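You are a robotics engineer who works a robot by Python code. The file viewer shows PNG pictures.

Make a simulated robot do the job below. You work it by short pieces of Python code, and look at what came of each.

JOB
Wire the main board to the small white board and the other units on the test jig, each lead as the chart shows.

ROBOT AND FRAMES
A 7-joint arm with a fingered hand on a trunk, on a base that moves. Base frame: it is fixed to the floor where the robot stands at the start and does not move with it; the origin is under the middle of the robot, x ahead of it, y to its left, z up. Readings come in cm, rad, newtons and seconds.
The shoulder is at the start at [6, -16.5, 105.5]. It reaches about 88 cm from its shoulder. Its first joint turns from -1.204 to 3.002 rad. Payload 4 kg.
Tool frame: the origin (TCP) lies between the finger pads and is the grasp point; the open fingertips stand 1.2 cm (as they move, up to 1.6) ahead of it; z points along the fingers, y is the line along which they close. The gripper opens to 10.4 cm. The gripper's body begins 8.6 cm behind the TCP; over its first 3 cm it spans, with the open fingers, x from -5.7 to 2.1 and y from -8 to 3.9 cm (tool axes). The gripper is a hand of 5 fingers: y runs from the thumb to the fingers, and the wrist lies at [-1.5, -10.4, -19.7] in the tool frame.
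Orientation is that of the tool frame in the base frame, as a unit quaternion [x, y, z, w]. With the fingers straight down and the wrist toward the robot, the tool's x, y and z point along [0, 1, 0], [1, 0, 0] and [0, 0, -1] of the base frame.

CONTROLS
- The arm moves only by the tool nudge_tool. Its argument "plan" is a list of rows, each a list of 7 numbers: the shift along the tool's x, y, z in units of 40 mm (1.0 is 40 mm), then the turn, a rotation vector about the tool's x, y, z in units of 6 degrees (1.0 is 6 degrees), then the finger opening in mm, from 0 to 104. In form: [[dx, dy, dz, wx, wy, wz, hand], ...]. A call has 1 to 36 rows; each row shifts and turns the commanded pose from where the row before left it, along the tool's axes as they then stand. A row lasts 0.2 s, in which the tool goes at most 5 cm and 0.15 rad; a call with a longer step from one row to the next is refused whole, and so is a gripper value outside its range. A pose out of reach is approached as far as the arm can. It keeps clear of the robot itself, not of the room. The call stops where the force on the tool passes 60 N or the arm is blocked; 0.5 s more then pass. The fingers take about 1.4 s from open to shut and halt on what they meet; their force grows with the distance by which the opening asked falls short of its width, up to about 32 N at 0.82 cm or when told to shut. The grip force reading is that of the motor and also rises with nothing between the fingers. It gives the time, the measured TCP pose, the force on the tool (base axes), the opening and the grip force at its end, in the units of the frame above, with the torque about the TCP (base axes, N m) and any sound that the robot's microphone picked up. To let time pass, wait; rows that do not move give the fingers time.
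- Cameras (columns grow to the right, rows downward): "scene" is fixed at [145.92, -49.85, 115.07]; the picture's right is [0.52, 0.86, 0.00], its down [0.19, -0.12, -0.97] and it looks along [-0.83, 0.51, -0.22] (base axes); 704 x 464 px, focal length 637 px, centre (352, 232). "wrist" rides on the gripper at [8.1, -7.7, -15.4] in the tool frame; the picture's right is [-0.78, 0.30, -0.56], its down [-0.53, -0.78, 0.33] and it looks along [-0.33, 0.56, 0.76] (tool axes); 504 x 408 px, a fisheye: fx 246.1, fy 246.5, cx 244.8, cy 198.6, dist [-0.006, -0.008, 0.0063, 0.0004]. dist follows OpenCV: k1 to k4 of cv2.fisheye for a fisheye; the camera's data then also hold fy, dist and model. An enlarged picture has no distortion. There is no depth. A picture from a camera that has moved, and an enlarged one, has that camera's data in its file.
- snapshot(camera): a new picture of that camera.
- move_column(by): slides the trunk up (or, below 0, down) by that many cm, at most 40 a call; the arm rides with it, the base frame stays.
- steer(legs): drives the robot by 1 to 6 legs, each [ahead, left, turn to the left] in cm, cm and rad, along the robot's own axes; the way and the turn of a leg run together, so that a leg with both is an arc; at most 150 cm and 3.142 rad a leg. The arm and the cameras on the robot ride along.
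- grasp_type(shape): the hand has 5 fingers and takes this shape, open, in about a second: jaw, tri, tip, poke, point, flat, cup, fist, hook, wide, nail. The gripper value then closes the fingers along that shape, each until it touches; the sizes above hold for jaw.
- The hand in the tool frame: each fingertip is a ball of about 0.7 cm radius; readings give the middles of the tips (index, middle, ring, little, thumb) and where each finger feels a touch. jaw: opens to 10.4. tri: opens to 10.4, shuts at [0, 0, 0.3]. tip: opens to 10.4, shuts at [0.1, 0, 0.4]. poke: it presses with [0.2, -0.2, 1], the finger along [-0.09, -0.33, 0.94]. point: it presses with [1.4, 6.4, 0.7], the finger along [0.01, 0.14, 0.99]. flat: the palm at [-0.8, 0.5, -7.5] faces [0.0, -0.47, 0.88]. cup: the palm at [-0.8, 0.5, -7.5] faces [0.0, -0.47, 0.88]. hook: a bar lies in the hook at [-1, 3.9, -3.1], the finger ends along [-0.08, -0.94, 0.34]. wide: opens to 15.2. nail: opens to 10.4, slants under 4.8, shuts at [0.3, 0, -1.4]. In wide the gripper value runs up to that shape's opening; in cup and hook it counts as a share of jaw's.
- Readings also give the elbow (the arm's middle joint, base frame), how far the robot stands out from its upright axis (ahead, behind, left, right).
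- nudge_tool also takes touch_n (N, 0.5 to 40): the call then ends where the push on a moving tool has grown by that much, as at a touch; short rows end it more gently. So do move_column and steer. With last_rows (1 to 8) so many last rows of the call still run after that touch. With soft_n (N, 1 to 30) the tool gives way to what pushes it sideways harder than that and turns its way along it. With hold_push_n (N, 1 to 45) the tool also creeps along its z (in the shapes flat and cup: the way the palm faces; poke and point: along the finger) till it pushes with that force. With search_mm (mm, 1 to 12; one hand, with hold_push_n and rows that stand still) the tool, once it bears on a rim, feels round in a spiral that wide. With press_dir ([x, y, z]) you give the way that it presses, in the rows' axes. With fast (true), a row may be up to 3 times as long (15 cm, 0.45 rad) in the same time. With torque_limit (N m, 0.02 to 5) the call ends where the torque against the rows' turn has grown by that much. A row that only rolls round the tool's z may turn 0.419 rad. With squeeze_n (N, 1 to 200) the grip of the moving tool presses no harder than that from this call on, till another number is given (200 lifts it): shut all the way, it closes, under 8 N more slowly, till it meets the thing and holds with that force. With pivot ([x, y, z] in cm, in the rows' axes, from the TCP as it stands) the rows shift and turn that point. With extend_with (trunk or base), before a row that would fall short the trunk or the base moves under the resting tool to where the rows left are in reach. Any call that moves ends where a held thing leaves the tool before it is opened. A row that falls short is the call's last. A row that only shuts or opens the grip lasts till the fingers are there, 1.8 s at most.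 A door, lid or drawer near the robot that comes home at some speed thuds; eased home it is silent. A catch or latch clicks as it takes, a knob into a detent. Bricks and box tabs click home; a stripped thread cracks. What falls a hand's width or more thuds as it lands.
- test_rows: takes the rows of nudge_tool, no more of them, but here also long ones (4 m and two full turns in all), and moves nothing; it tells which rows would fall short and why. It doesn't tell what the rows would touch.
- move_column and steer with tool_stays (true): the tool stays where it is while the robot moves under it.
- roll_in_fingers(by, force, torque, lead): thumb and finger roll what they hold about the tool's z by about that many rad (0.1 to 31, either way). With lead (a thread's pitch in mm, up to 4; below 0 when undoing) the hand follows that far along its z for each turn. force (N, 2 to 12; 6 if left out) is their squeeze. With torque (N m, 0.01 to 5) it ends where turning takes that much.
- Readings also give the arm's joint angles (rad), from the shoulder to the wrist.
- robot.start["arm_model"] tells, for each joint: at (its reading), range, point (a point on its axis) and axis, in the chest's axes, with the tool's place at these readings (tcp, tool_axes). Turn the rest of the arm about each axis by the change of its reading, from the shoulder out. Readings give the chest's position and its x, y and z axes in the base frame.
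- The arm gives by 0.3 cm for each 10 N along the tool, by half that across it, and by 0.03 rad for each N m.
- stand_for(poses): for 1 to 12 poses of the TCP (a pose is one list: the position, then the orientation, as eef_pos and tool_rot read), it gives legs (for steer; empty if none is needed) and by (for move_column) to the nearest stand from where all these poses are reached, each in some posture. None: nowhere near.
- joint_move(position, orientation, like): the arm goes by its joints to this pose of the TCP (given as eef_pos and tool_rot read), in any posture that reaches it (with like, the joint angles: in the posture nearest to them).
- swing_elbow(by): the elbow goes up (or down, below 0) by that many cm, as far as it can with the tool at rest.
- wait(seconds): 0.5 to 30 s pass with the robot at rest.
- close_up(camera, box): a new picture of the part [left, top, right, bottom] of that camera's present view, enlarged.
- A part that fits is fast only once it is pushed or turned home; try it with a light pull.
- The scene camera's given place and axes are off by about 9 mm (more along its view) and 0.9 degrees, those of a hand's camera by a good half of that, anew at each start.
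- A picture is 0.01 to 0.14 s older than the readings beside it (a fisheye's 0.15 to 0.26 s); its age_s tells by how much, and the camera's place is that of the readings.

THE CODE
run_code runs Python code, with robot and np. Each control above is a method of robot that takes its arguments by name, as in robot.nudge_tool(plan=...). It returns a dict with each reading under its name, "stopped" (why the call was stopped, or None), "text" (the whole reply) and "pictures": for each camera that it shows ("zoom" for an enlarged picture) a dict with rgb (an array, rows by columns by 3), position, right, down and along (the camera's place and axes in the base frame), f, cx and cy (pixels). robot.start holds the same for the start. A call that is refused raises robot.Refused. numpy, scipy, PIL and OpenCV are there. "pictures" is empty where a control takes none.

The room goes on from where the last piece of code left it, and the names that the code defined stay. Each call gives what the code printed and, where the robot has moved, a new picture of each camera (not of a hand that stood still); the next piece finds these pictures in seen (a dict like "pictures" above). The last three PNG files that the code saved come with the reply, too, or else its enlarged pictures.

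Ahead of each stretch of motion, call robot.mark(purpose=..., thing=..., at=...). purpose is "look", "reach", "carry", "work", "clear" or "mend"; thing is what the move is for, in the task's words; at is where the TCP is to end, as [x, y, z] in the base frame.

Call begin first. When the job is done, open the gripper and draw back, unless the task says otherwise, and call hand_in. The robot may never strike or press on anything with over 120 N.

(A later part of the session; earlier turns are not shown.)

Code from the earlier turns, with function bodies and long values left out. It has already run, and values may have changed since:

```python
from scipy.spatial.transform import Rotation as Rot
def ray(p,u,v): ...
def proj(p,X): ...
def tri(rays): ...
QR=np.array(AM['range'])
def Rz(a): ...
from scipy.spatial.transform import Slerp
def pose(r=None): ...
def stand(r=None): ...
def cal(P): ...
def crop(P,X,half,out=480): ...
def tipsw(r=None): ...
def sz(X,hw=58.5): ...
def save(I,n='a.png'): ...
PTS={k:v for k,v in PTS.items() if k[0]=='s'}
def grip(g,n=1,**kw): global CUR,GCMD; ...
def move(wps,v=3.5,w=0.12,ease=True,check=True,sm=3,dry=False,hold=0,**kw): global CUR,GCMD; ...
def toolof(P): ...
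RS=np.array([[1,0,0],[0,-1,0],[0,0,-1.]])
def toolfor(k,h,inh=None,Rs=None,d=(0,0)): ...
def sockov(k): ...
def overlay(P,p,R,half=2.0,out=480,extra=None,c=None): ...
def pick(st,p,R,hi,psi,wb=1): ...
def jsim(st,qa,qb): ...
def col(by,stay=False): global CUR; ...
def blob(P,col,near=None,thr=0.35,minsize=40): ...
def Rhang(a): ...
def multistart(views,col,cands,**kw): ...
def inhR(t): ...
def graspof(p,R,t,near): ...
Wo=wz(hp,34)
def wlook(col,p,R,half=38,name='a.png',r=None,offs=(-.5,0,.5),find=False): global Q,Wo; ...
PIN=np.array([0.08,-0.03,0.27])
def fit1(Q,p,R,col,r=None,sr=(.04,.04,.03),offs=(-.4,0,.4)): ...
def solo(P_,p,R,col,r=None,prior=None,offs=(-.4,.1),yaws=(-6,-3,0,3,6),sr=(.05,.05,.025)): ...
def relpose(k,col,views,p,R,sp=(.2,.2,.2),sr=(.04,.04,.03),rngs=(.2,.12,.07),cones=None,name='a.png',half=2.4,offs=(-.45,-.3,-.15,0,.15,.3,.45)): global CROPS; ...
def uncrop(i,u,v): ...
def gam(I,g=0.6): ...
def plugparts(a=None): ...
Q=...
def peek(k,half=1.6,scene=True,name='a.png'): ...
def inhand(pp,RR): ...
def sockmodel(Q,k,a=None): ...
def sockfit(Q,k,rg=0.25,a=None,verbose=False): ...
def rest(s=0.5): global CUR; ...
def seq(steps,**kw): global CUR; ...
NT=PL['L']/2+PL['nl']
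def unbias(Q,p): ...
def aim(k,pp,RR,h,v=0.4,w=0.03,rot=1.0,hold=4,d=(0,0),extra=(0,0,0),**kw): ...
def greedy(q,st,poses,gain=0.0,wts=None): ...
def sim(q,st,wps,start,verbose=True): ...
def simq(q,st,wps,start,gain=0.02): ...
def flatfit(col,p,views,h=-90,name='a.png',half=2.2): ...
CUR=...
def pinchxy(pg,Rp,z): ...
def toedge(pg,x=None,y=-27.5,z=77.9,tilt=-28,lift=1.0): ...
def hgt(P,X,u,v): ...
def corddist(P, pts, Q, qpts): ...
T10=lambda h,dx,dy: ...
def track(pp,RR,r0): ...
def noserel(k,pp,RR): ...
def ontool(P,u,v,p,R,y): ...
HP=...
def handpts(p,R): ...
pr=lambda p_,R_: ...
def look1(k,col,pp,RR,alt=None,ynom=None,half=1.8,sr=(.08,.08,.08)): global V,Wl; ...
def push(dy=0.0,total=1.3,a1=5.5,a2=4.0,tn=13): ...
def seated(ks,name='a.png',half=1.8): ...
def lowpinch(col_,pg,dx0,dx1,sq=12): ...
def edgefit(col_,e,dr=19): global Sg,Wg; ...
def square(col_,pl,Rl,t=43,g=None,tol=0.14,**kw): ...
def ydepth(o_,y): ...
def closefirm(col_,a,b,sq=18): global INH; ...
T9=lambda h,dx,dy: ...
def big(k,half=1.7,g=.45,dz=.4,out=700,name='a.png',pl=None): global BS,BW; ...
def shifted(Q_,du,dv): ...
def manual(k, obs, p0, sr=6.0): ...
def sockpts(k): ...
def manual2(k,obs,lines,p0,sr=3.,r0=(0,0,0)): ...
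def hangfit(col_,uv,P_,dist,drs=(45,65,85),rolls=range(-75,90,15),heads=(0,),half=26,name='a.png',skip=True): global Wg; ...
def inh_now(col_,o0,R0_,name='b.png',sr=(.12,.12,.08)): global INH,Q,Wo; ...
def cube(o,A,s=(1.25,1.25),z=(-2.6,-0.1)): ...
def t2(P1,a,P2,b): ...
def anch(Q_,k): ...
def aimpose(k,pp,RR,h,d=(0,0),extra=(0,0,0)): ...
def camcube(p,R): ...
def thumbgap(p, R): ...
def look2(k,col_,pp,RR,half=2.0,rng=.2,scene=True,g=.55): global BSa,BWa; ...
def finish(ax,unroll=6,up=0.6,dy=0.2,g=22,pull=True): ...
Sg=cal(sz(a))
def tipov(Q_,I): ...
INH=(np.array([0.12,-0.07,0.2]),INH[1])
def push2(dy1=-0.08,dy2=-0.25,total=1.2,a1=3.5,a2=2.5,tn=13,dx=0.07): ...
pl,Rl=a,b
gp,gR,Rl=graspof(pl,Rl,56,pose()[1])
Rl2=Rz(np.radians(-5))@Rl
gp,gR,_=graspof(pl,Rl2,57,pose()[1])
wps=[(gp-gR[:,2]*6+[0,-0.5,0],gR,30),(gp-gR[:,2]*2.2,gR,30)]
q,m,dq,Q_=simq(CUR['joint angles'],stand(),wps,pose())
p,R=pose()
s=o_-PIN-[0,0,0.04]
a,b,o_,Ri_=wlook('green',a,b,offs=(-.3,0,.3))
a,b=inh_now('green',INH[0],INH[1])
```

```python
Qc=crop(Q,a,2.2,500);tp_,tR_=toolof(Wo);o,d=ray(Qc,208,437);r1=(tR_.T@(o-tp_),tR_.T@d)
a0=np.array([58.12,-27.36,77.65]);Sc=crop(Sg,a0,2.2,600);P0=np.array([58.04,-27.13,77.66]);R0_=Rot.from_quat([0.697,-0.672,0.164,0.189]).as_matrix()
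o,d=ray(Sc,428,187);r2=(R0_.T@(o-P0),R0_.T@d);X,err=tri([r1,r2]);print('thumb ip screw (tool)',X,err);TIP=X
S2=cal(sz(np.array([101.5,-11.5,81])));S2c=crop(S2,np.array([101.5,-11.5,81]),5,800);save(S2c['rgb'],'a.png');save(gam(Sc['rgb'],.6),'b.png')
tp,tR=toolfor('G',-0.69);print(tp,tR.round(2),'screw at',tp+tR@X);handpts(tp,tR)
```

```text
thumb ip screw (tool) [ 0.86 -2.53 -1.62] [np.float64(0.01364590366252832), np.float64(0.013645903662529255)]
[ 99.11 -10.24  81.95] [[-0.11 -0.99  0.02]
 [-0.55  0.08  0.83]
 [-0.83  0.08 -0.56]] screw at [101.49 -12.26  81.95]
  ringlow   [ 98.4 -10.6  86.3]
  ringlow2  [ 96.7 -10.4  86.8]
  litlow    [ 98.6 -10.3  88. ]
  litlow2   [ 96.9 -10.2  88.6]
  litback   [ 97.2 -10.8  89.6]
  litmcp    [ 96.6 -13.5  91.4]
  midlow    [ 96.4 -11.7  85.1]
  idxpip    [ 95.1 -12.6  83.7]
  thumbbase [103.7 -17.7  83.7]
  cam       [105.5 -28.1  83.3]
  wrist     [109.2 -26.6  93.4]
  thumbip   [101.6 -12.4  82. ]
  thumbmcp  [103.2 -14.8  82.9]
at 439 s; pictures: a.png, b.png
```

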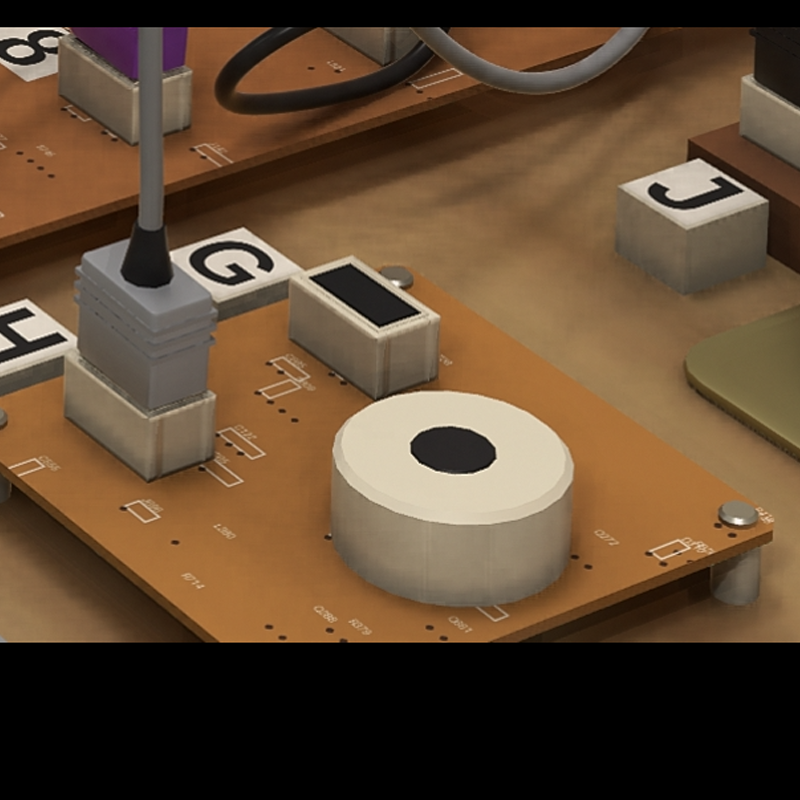

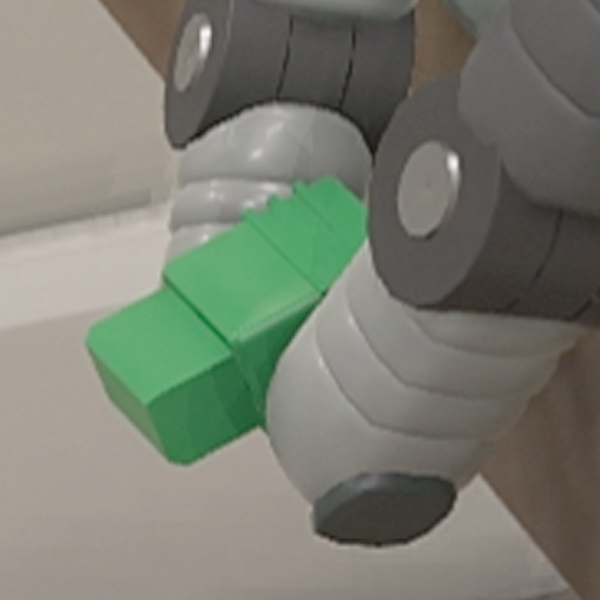

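```python
INH=(np.array([0.17,-0.19,0.15]),INH[1]);tp,tR=toolfor('G',0.25);p,R=pose();Rm=Slerp([0,1],Rot.from_matrix([R,tR]));f=lambda s:Rm(s).as_matrix()
wps=[([90.6,-30.5,69.5],R,0),([91,-31.5,80],f(.45),0),([91.5,-28.5,90],f(.85),0),([94,-22.5,96],tR,0),([100,-16,95],tR,0),([102.3,-12,90],tR,0),(tp+[1.8,-.3,3.5],tR,0)]
q,m,dq,Q_=simq(CUR['joint angles'],stand(),wps,pose());print(q.round(2),m,dq,np.minimum(Q_-QR[:,0],QR[:,1]-Q_).min(0).round(2))
move(wps,v=2.6,sm=4,dry=True)
```

```text
[ 0.73  1.57 -1.39  1.3   0.15  0.89 -0.05] 0.5036740358546479 0.14628075835768306 [1.88 0.51 0.5  0.58 2.64 0.69 2.41]
ok 24
at 439 s; pictures: scene, wrist
```

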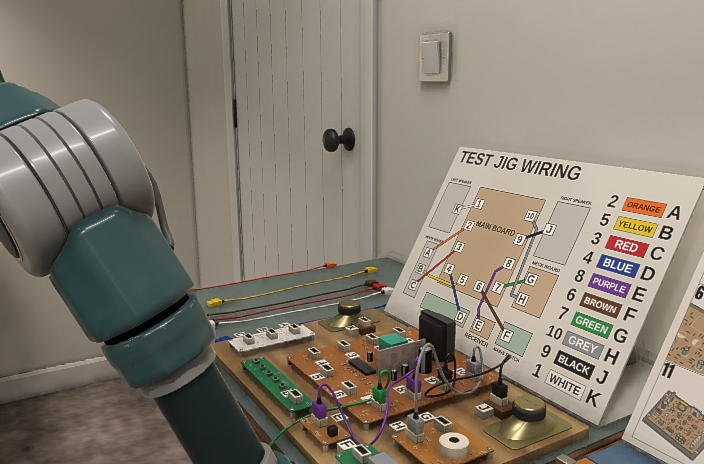

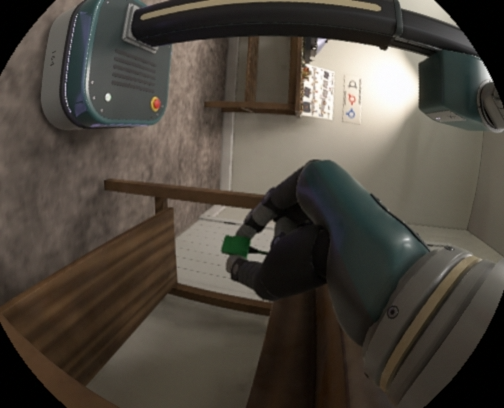

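```python
wps[0]=([90.5,-29.8,69.5],R,0);wps[1]=([90.8,-30.2,80],f(.5),0);wps[2]=([91.5,-27,89.5],f(.88),0);wps[3]=([94,-21.5,95],tR,0)
robot.mark(purpose='carry',thing='green lead, second plug to socket G',at=[float(x) for x in tp])
move(wps,v=2.6,sm=4,hold=1);print(CUR['joint angles'],CUR['fingertips'][0],CUR['fingertips'][4])
big('G',half=5.5,g=.7,dz=2.5)
```

```text
t 443.5 pos [100.81, -10.61, 86.24] rot [-0.586, 0.659, 0.342, 0.324] F [0.6, 0.7, 0.2] T [0.0, 0.01, -0.05] gap 1.12 grip 11.4 stopped None
    ['touch: [[0.23, 0.7, 0.45], -, -, -, [0.11, -0.93, 0.35]]', "joints allow a turn about the tool's z of: [2.793, -2.793]"]
[0.899, 1.573, -1.555, 1.319, 0.152, 0.874, -0.054] [0.33, 1.07, 0.4] [0.0, -1.31, 0.34]
at 444 s; pictures: scene, wrist, a.png
```

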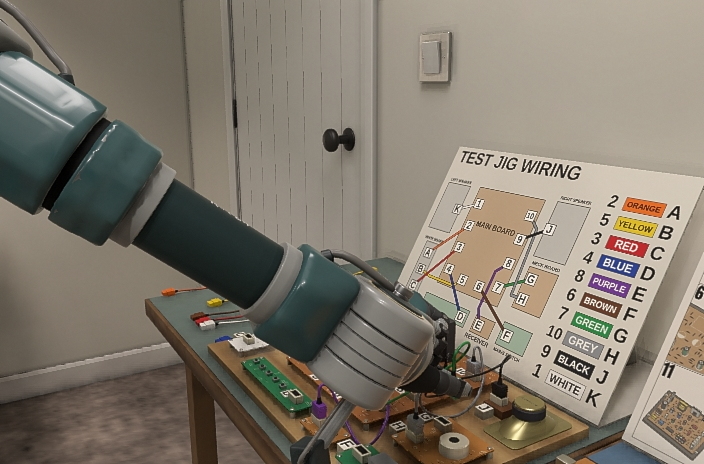

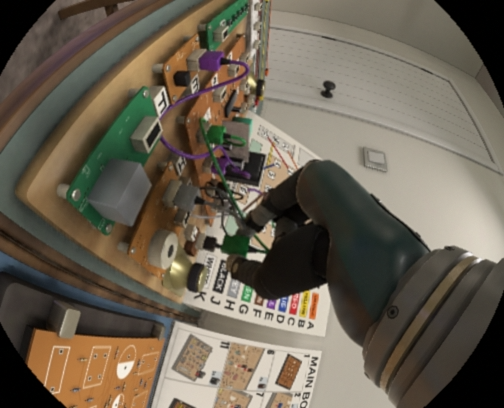

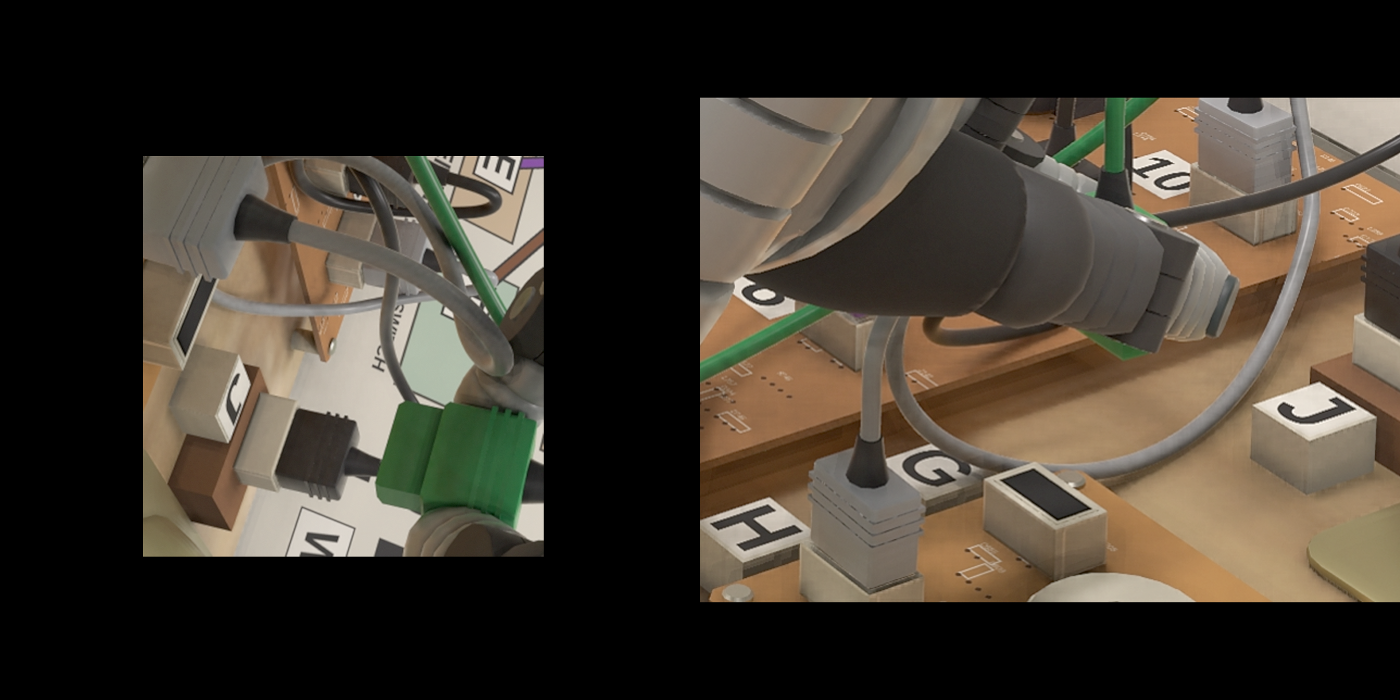

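```python
a,b=inh_now('green',INH[0],INH[1]);INH=(INH[0]+np.array([-0.42,0.4,0.81])*0.08,INH[1])
tp,tR=toolfor('G',0.6)
move([(tp+[0.6,0,1.2],tR,0),(tp,tR,0)],v=0.7,w=0.05,sm=2,hold=3,touch_n=3)
p,R=pose();pp=p+R@INH[0];RR=R@INH[1];print(noserel('G',pp,RR))
pp,RR=look2('G','green',pp,RR,half=2.2,rng=.3)
```

```text
best inliers 59
in hand [ 0.22 -0.14  0.21] axis [ 0.83 -0.09  0.54] x [-0.13 -0.99  0.03] tips [0.33 1.07 0.4 ] [ 0.   -1.31  0.34]
t 445.7 pos [99.16, -10.37, 83.51] rot [-0.579, 0.663, 0.35, 0.321] F [-0.4, -0.1, 0.6] T [0.0, -0.01, -0.01] gap 1.07 grip 11.5 stopped None
    ['mean force: [0.05, 0.0, -0.03]', 'touch: [[0.24, 0.62, 0.47], -, -, -, [0.13, -0.9, 0.3]]', "joints allow a turn about the tool's z of: [2.793, -2.793]"]
[-0.07  0.05  0.78]
  anchor [-0.01 -0.08] [ 0 10  0  6 10  8  0]
  anchor [-0.01 -0.  ] [10 10  0 10 10 10 10]
best inliers 49
   -0.25 [0.06 0.03 0.69] [ 1.1 -1.7  0.2] [42, 15]
   -0.12 [0.06 0.04 0.68] [ 1.2 -1.6  0.1] [42, 13]
   0 [0.05 0.04 0.68] [ 1.2 -1.5 -0. ] [44, 13]
   0.12 [0.04 0.06 0.68] [ 1.3 -1.4 -0.2] [43, 14]
   0.25 [-0.01  0.21  0.66] [ 1.8 -1.3  0.3] [39, 6]
nose [0.06 0.03 0.69]
at 446 s; pictures: scene, wrist, b.png, a.png
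```

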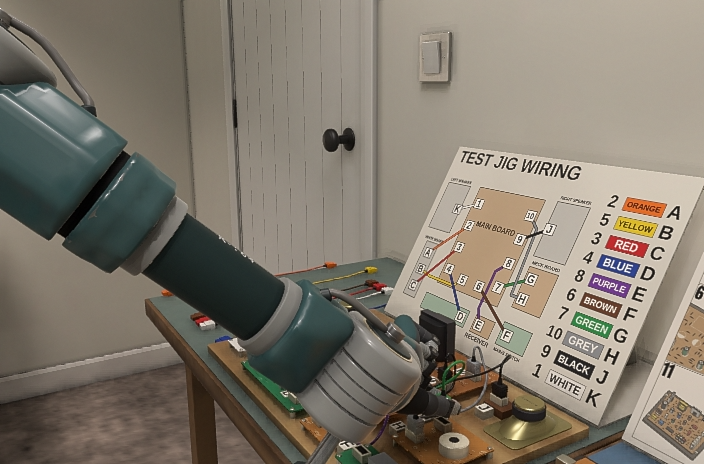

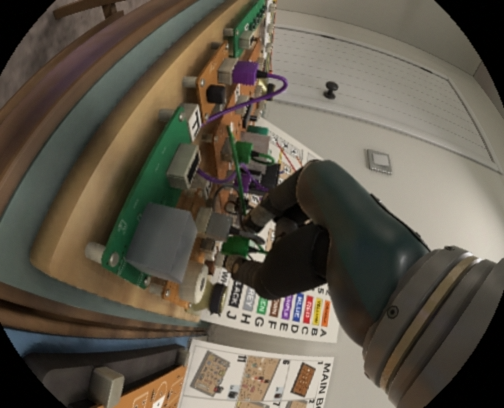

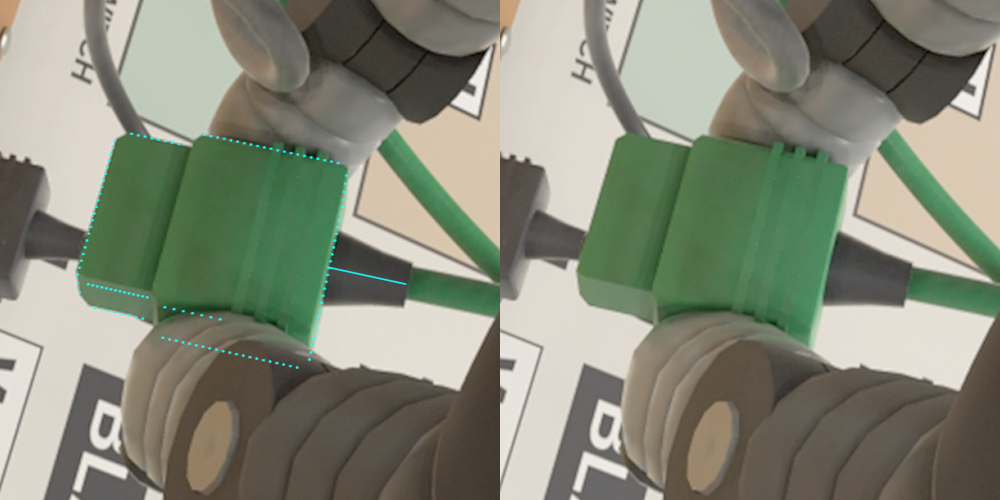

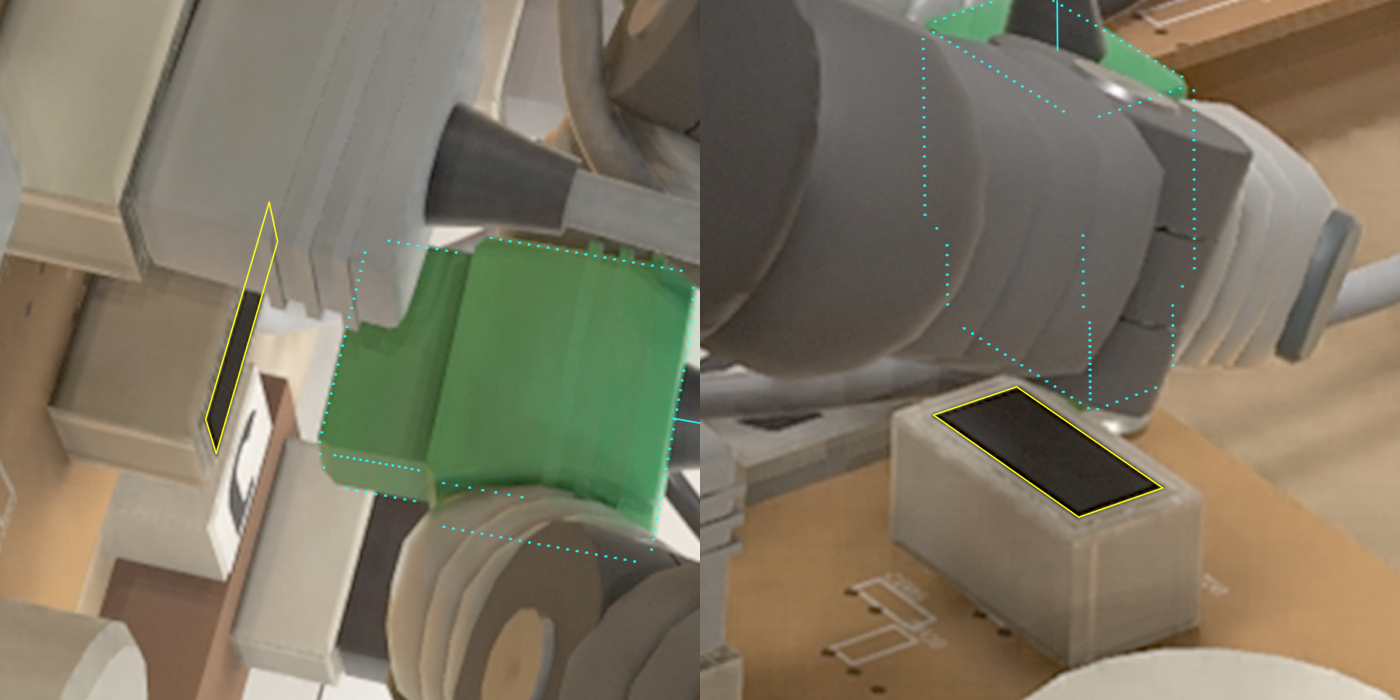

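```python
r0=CUR
aim('G',pp,RR,0.2,d=(-0.03,0),extra=(0,0.7,0),touch_n=3)
pp,RR=track(pp,RR,r0);print(noserel('G',pp,RR))
pp,RR=look2('G','green',pp,RR,half=2.0,rng=.25)
```

```text
t 447.1 pos [99.13, -10.32, 82.96] rot [-0.571, 0.674, 0.357, 0.302] F [0.7, -0.9, -0.2] T [-0.02, -0.01, 0.02] gap 1.07 grip 12.0 stopped None
    ['mean force: [0.16, 0.14, 0.11]', 'touch: [[0.18, 0.72, 0.38], -, -, -, [0.15, -0.86, 0.28]]', "joints allow a turn about the tool's z of: [2.793, -2.793]"]
[-0.05  0.05  0.13]
  anchor [ 0.01 -0.21] [ 0 10  0  6 10  8  0]
  anchor [-0.01  0.01] [10 10  0  7  9  0  2]
best inliers 41
   -0.25 [-0.02  0.02  0.19] [ 0.2  0.6 -0.6] [35, 8]
   -0.12 [-0.02  0.04  0.18] [ 0.5  0.6 -0.5] [33, 11]
   0 [-0.03  0.05  0.18] [ 0.7  0.6 -0.5] [33, 11]
   0.12 [-0.03  0.06  0.18] [ 0.8  0.6 -0.5] [33, 11]
   0.25 [-0.12  0.28  0.16] [ 1.   1.  -0.6] [32, 6]
nose [-0.02  0.04  0.18]
at 447 s; pictures: scene, wrist, a.png
```

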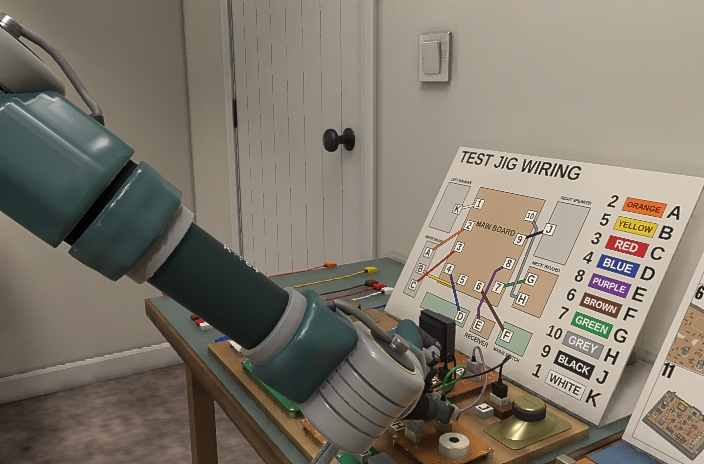

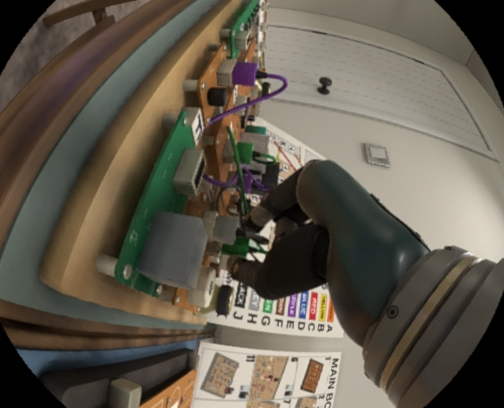

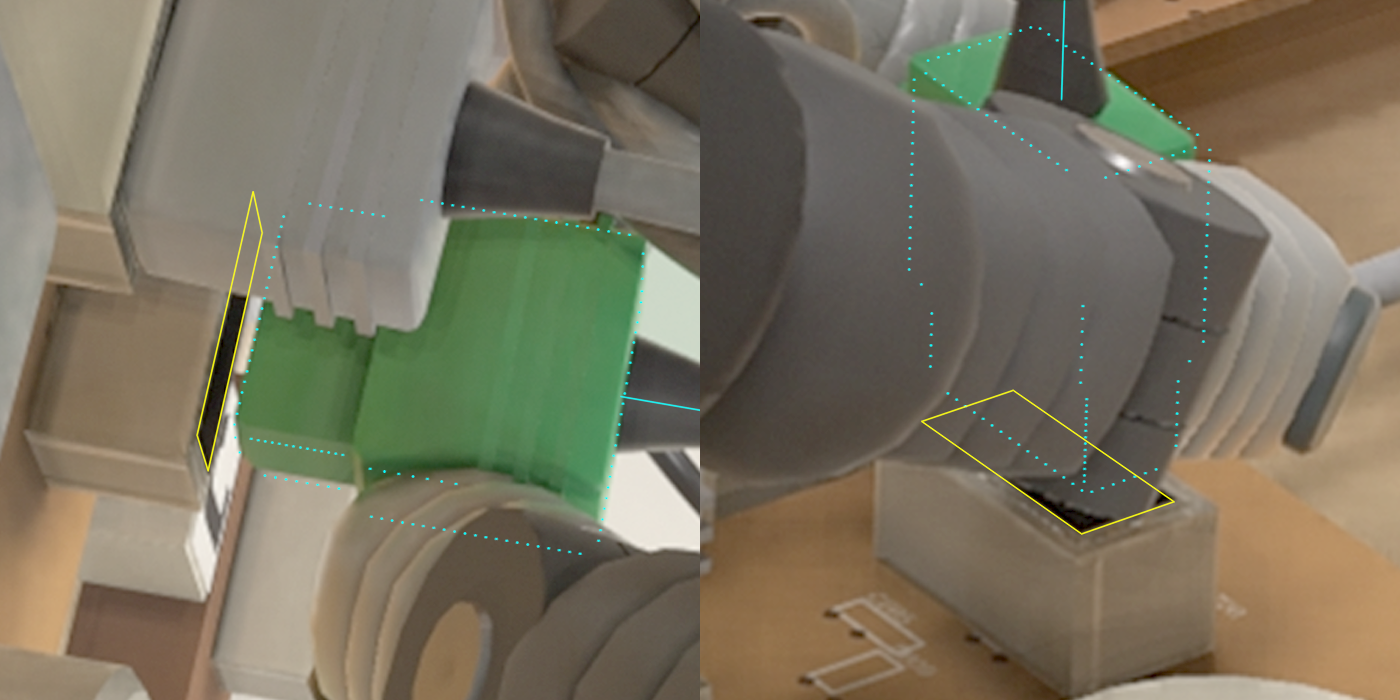

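```python
robot.mark(purpose='work',thing='green lead, second plug into socket G',at=[99.15,-10.4,81.9])
r0=CUR
seq([([0.02,-0.01,-0.08],None,1),([0,0,-0.6],None,5),([0,0,0],None,2)],touch_n=3.5)
if CUR['stopped']:rest()
p1,R1=track(pp,RR,r0);print(noserel('G',p1,R1));big('G',g=.6,half=2)
```

```text
t 449.0 pos [99.12, -10.36, 82.63] rot [-0.571, 0.674, 0.358, 0.302] F [-0.5, 1.1, 1.3] T [0.01, 0.01, 0.02] gap 1.05 grip 12.3 stopped stopped in row 7: the force on the tool changed by as much as was asked; the commanded pose now lies on the row's line, as far along as the tool got
    ['touch: [[0.15, 0.65, 0.38], -, -, -, [-0.04, -0.96, 0.27]]', "joints allow a turn about the tool's z of: [2.793, -2.793]", "stopped in row 7: the force on the tool changed by as much as was asked; the commanded pose now lies on the row's line, as far along as the tool got"]
t 449.5 pos [99.13, -10.37, 82.63] rot [-0.57, 0.675, 0.358, 0.302] F [-0.1, 0.7, 1.8] T [-0.01, 0.01, -0.04] gap 1.06 grip 12.0 stopped None
    ['mean force: [-0.52, 0.65, 1.99]', 'touch: [[0.28, 0.76, 0.41], -, -, -, [0.08, -0.86, 0.34]]']
[-0.02 -0.   -0.15]
at 449 s; pictures: scene, wrist, a.png
```

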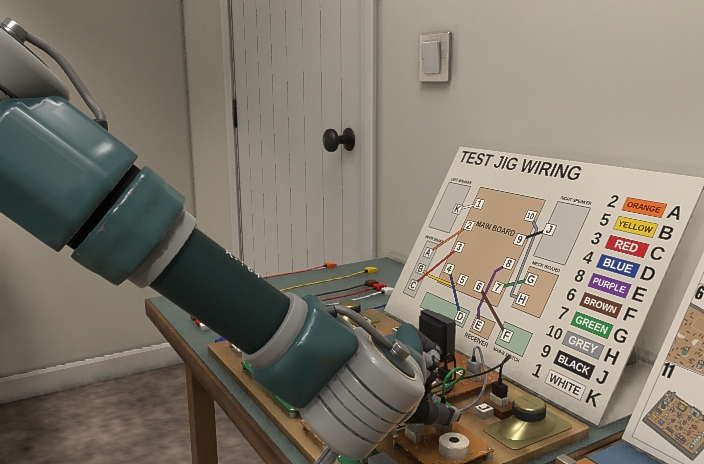

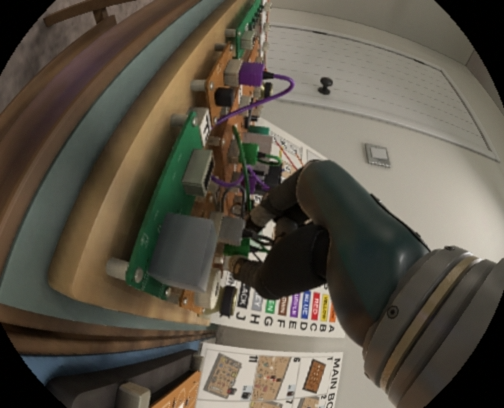

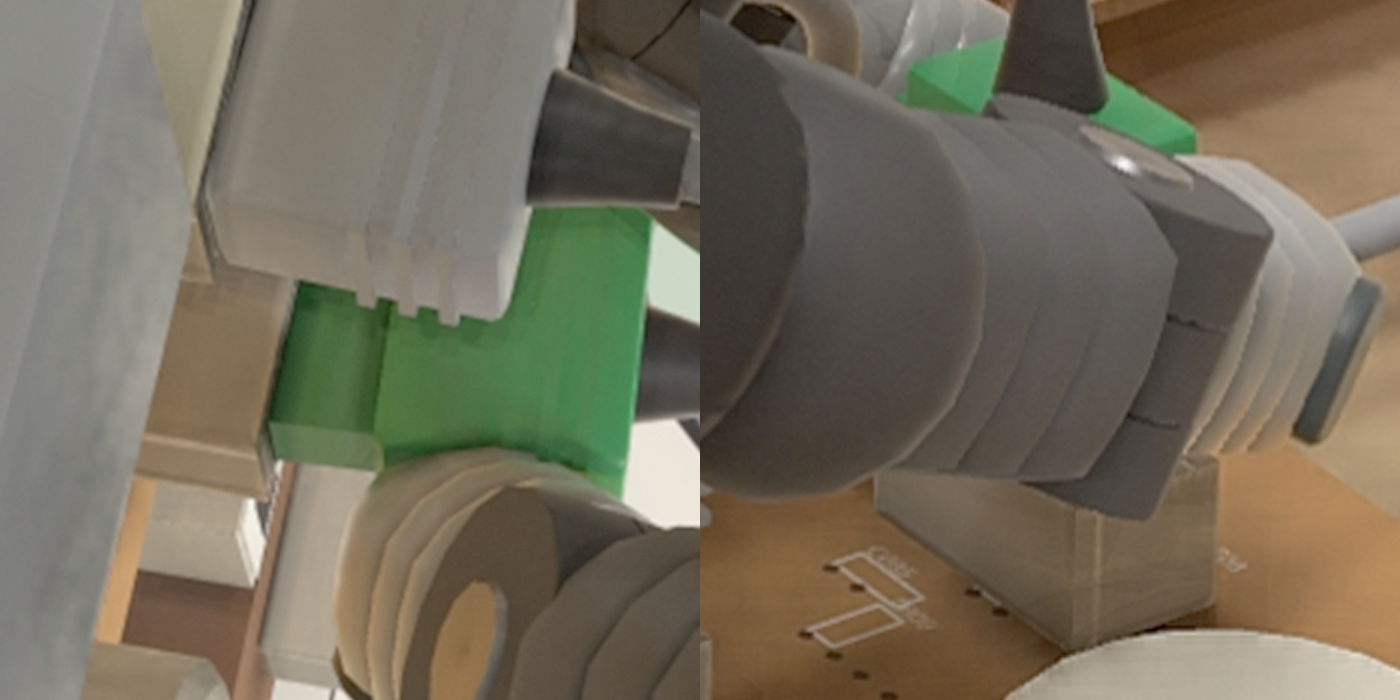

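```python
ax=push2(dy1=-0.03,dy2=-0.25,total=1.2,a1=2.8,a2=1.7,dx=0.03);big('G',g=.6,half=2.2,dz=.6)
```

```text
t 452.0 pos [99.04, -10.62, 82.12] rot [-0.545, 0.692, 0.379, 0.283] F [-2.2, 2.1, 11.0] T [-0.04, 0.02, -0.02] gap 0.96 grip 11.7 stopped None
    ['mean force: [-2.36, 2.0, 11.5]', 'touch: [[0.21, 0.77, 0.33], -, -, -, [-0.41, -0.74, 0.17]]', "joints allow a turn about the tool's z of: [2.793, -2.793]"]
tips [0.39 1.23 0.47] [-0.59 -1.    0.06]
at 452 s; pictures: scene, wrist, a.png
```

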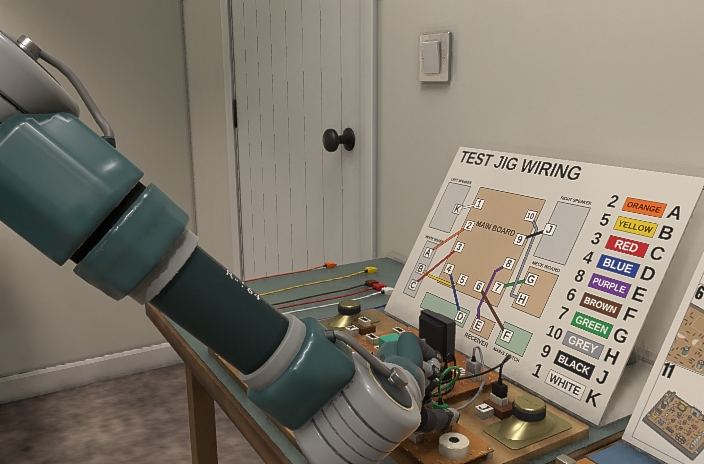

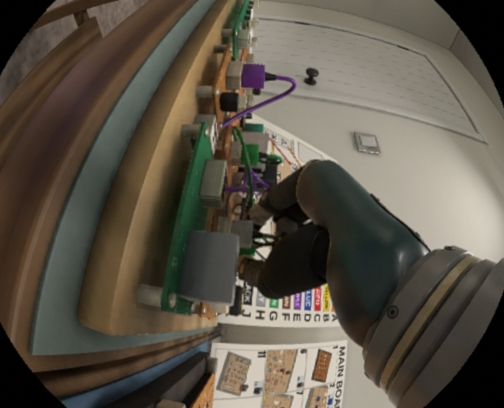

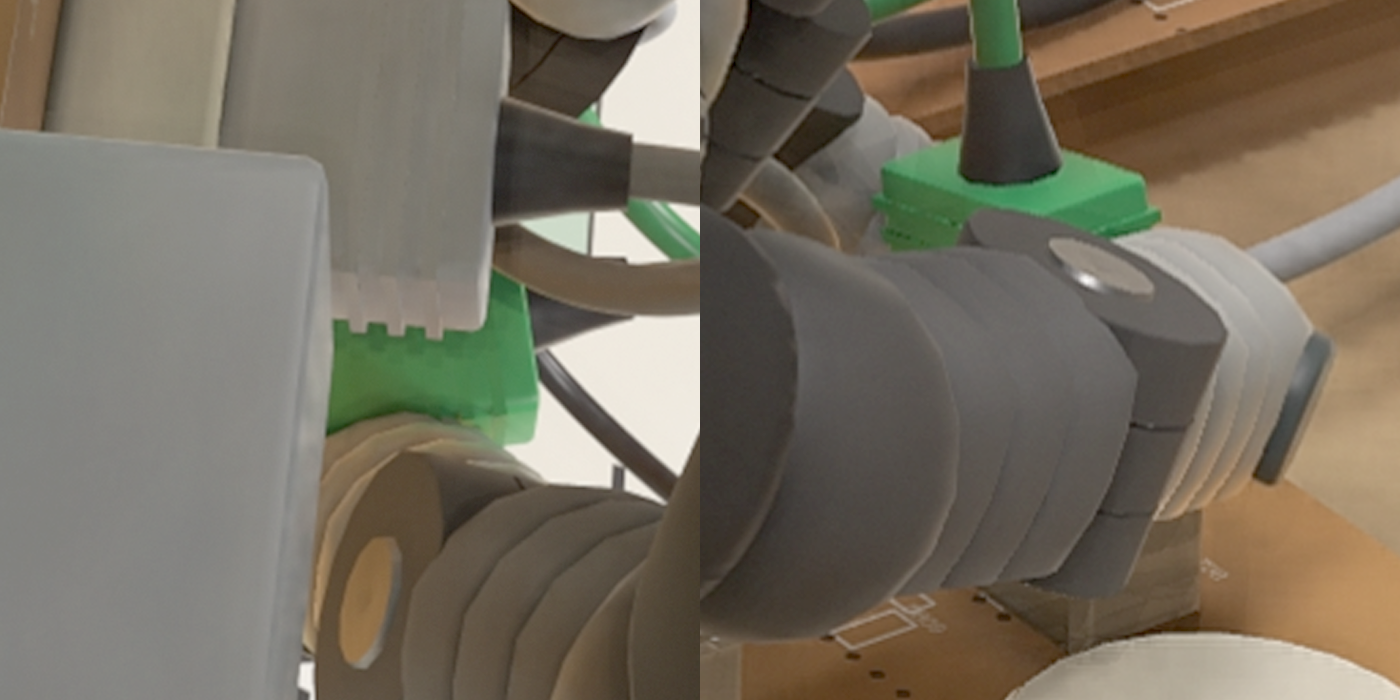

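```python
BSa=shifted(BS,-0.01*159,0);BWa=BW
cands=[(PTS['sG']+[dx,dy,1.2],Rot.from_rotvec(np.radians([rx,ry,0])).as_matrix()@RS) for dx in(-.25,-.1) for dy in(0,.1) for rx in(-5,3) for ry in(-12,)]
obs=[(BSa,(0,0,1.395),298,60),(BSa,(0,0,0.695),310,168),(BSa,(-.76,-.41,.695),182,167),(BSa,(.76,.41,.695),443,178),(BSa,(-.76,.41,.695),255,135)]
print(proj(BW,PTS['sH']+[0,0,2.09]),proj(BW,PTS['sH']+[0,0,1.39]),proj(BW,PTS['sH']+[.76,-.41,1.39]))
BWa=shifted(BW,*(np.array([631,170])-proj(BW,PTS['sH']+[0,0,2.09])[0]))
obs+=[(BWa,(0,0,1.395),630,288),(BWa,(.76,-.41,.695),537,395)]
pp2,RR2=manual2('G',obs,[],PTS['sG']+[0,0,1.2],sr=15.)
c=PTS['sG']+[0,0,.7];save(np.hstack([gam(overlay(Q_,pp2,RR2,2.0,700,sockov('G'),c=c),.6) for Q_ in (BWa,BSa)]))
print([ (pp2+RR2@np.array([sx*.705,sy*.33,NT])-PTS['sG']).round(2) for sx in(-1,1) for sy in(-1,1)])
```

```text
[[629.   172.22]] [[495.91 160.49]] [[487.6  275.03]]
nose [-0.07 -0.05 -0.43] rot [ -3.  -11.1   9.5] sd [0.02 0.03 0.01 1.62 0.89 1.48] res [ 0.5  0.4 -0.6  0.7 -1.9 -0.7 -0.1 -0.2  1.7 -1.  -0.9 -1.9  0.2  2.3]
[array([-0.8 ,  0.15, -0.58]), array([-0.7 , -0.5 , -0.54]), array([ 0.56,  0.39, -0.32]), array([ 0.66, -0.26, -0.27])]
at 452 s; pictures: a.png
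```

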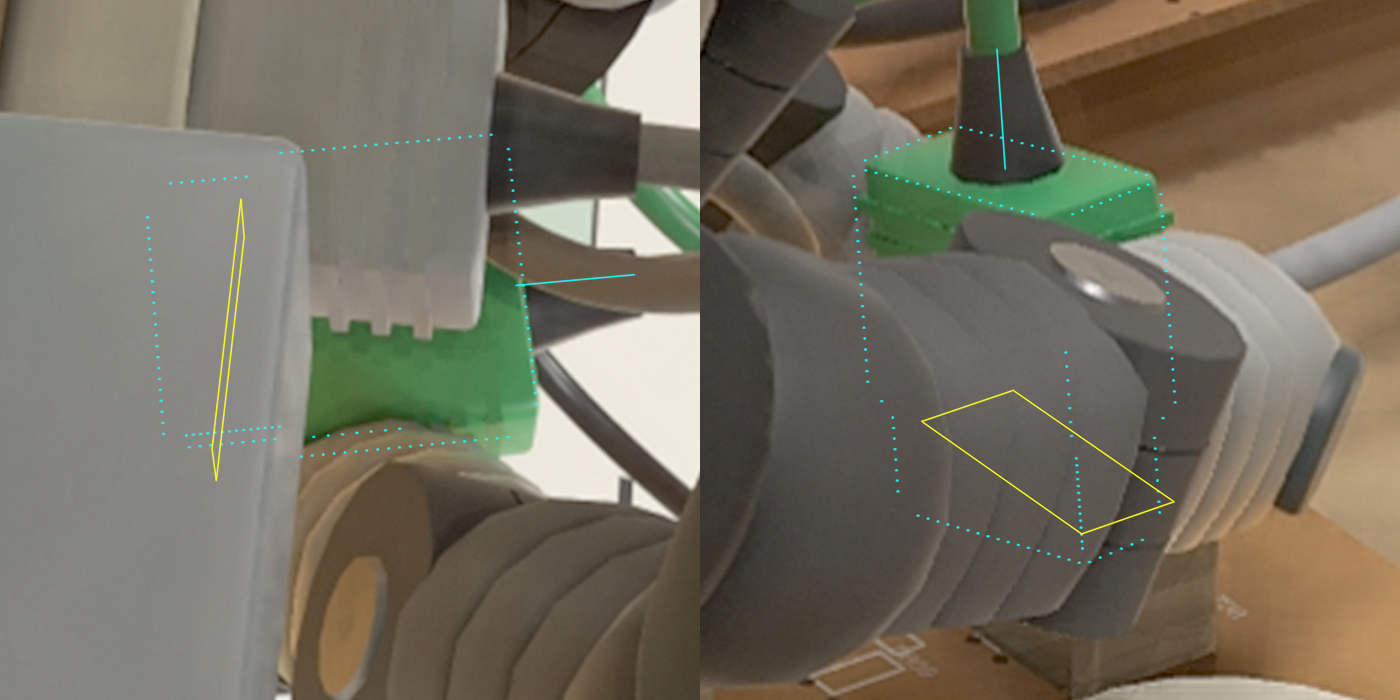

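```python
seq([([0.24,0.04,-0.15],ax*4,5),([0,0,0],None,3)],piv=np.array([0,0.15,-0.3]),touch_n=8)
t=np.array(CUR['fingertips']);print('tips',t[0],t[4]);big('G',g=.6,half=2.2,dz=.6)
```

```text
t 453.8 pos [99.26, -10.6, 81.8] rot [-0.524, 0.705, 0.396, 0.266] F [-3.4, 2.0, 12.5] T [-0.02, 0.06, 0.06] gap 0.95 grip 12.4 stopped None
    ['mean force: [-3.94, 1.56, 12.59]', 'touch: [[0.14, 1.1, 0.38], -, -, -, [-0.43, -0.54, 0.19]]', "joints allow a turn about the tool's z of: [2.618, -2.793]"]
tips [0.4  1.27 0.5 ] [-0.52 -0.87  0.12]
at 454 s; pictures: scene, wrist, a.png
```

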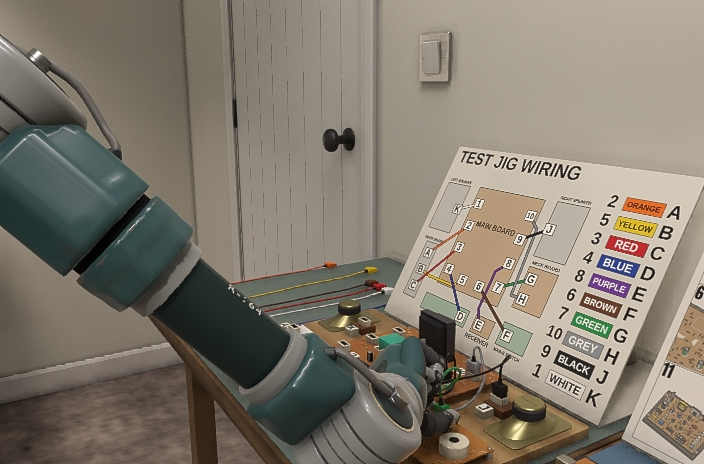

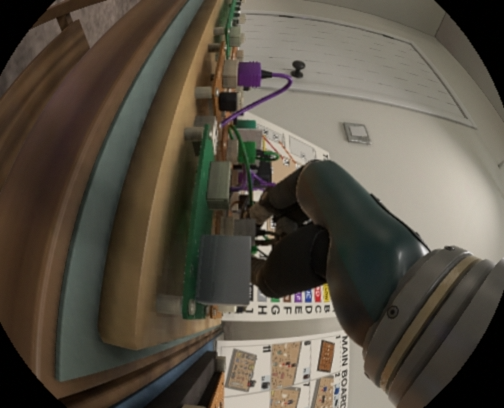

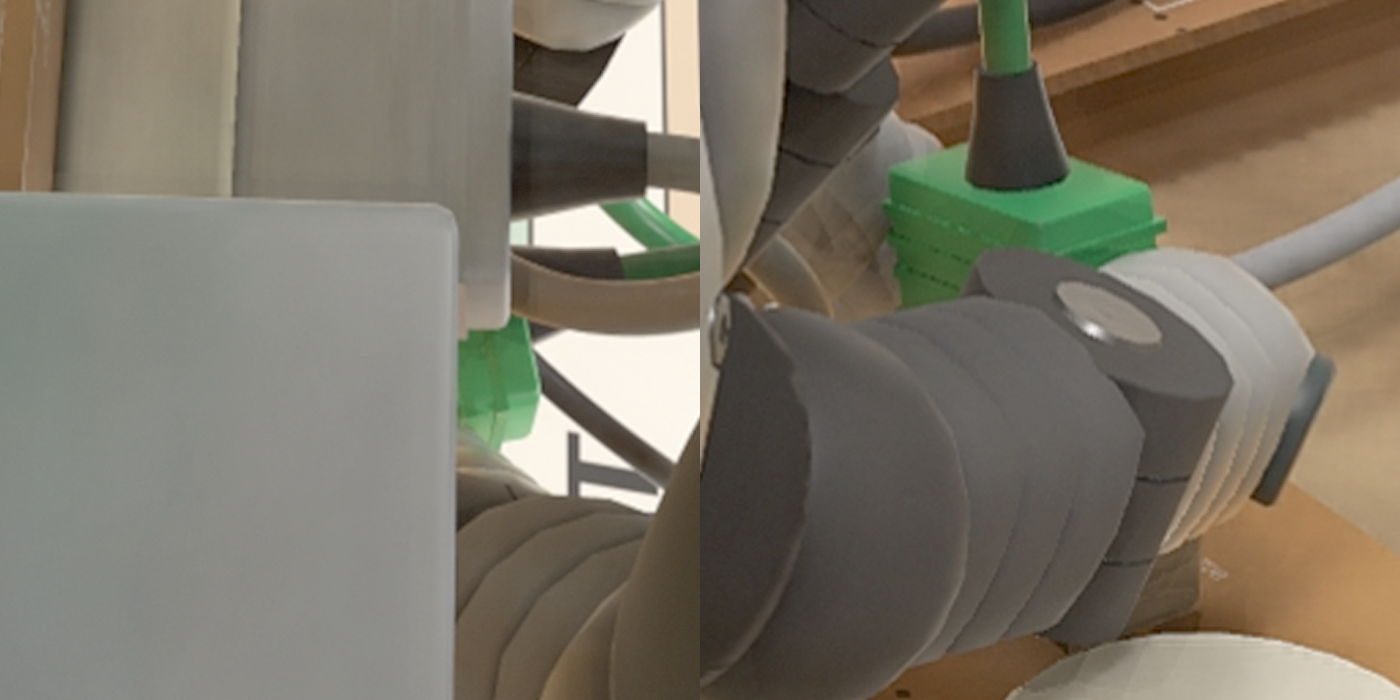

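```python
BSa=shifted(BS,-0.01*159,0);print(BW['position'])
obs=[(BSa,(0,0,1.395),305,68),(BSa,(0,0,0.695),318,175),(BSa,(-.76,-.41,.695),190,172),(BSa,(.76,.41,.695),449,184),(BSa,(-.76,.41,.695),262,143),(BSa,(.76,-.41,.695),380,218)]
print(proj(BW,PTS['sH']+[0,0,2.09]),proj(BW,PTS['sH']+[0,0,1.39]),proj(BW,PTS['sH']+[.76,-.41,1.39]))
BWa=shifted(BW,*(np.array([646,160])-proj(BW,PTS['sH']+[0,0,2.09])[0]))
obs+=[(BWa,(0,0,1.395),628,280),(BWa,(.76,-.41,.695),540,390)]
pp2,RR2=manual2('G',obs,[],PTS['sG']+[0,0,1.2],sr=15.)
c=PTS['sG']+[0,0,.7];save(np.hstack([gam(overlay(Q_,pp2,RR2,2.0,700,sockov('G'),c=c),.6) for Q_ in (BWa,BSa)]))
print([ (pp2+RR2@np.array([sx*.705,sy*.33,NT])-PTS['sG']).round(2) for sx in(-1,1) for sy in(-1,1)]);print(tipsw(),pp2)
```

```text
[104.87 -29.51  81.61]
[[639.1  163.88]] [[506.11 160.06]] [[509.73 276.3 ]]
nose [-0.04 -0.02 -0.46] rot [ -3.4 -10.5  12.6] sd [0.02 0.03 0.01 1.49 0.82 1.13] res [ 1.3 -0.1 -0.2  0.4 -2.  -0.1  1.1 -0.5  0.6 -1.5 -2.2 -0.1 -2.  -2.1  0.1  3.7]
[array([-0.79,  0.15, -0.61]), array([-0.65, -0.49, -0.56]), array([ 0.57,  0.46, -0.36]), array([ 0.71, -0.18, -0.31])]
(array([ 97.91, -10.22,  81.57]), array([100.24, -10.34,  81.9 ])) [ 99.02 -10.27  81.93]
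at 454 s; pictures: a.png
```

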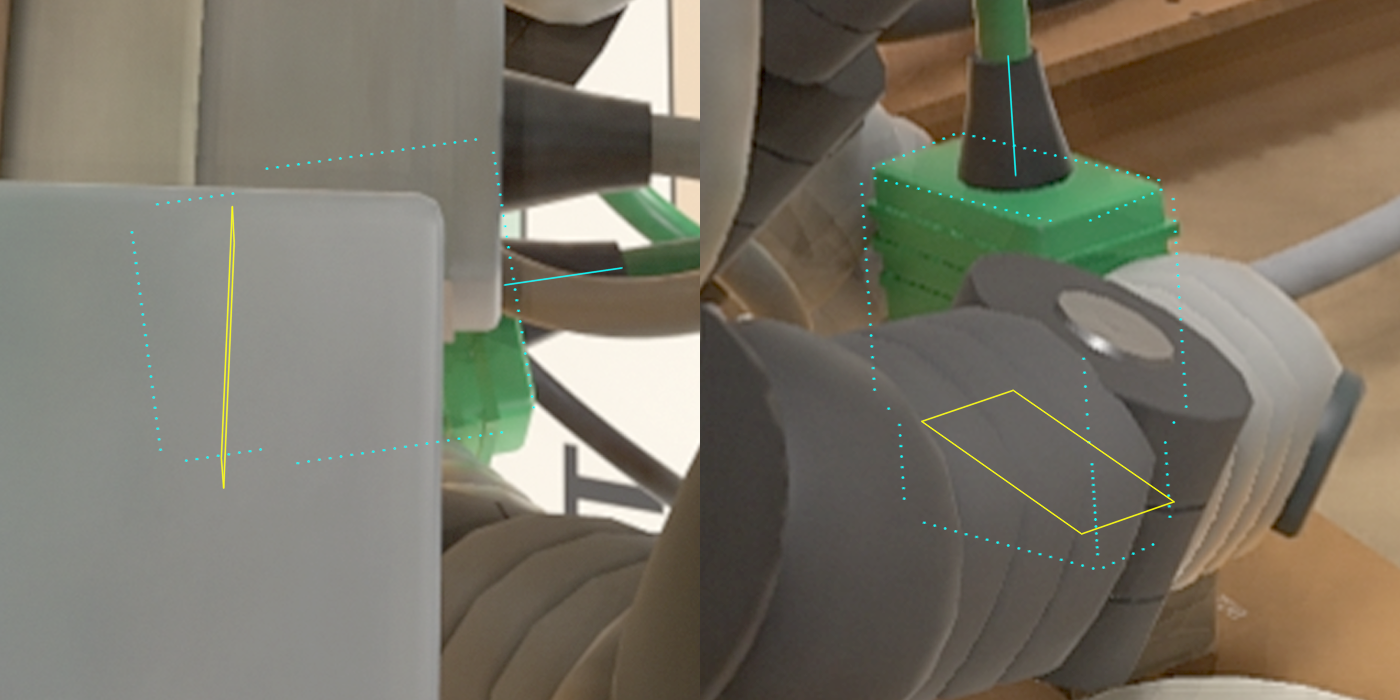

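```python
robot.mark(purpose='mend',thing='green plug wedged in socket G: press from above',at=[99.3,-10.45,83.0])
seq([([-0.2,0.12,0.6],-ax*3.5,4),([0,0,0],None,2)],piv=np.array([0,0.15,-0.3]))
grip(19,squeeze_n=6);print(tipsw());big('G',g=.6,half=2.2,dz=.6)
```

```text
t 455.1 pos [99.27, -10.57, 82.01] rot [-0.545, 0.693, 0.38, 0.279] F [-2.4, 0.9, 5.2] T [0.0, 0.03, 0.0] gap 0.96 grip 11.9 stopped None
    ['mean force: [-2.06, 0.16, 4.45]', 'touch: [[0.31, 0.92, 0.36], -, -, -, [-0.35, -0.47, 0.17]]', "joints allow a turn about the tool's z of: [2.793, -2.793]"]
t 457.1 pos [99.32, -10.53, 81.99] rot [-0.545, 0.694, 0.379, 0.28] F [-1.3, 1.3, 0.3] T [0.0, -0.01, 0.0] gap 1.87 grip 0.0 stopped None
    ['mean force: [-1.16, 0.44, 0.95]', 'touch: [-, -, -, -, [0.57, -2.66, -0.7]]', "joints allow a turn about the tool's z of: [2.793, -2.793]"]
(array([ 97.68, -10.05,  82.08]), array([100.95, -10.5 ,  81.42]))
at 457 s; pictures: scene, wrist, a.png
```

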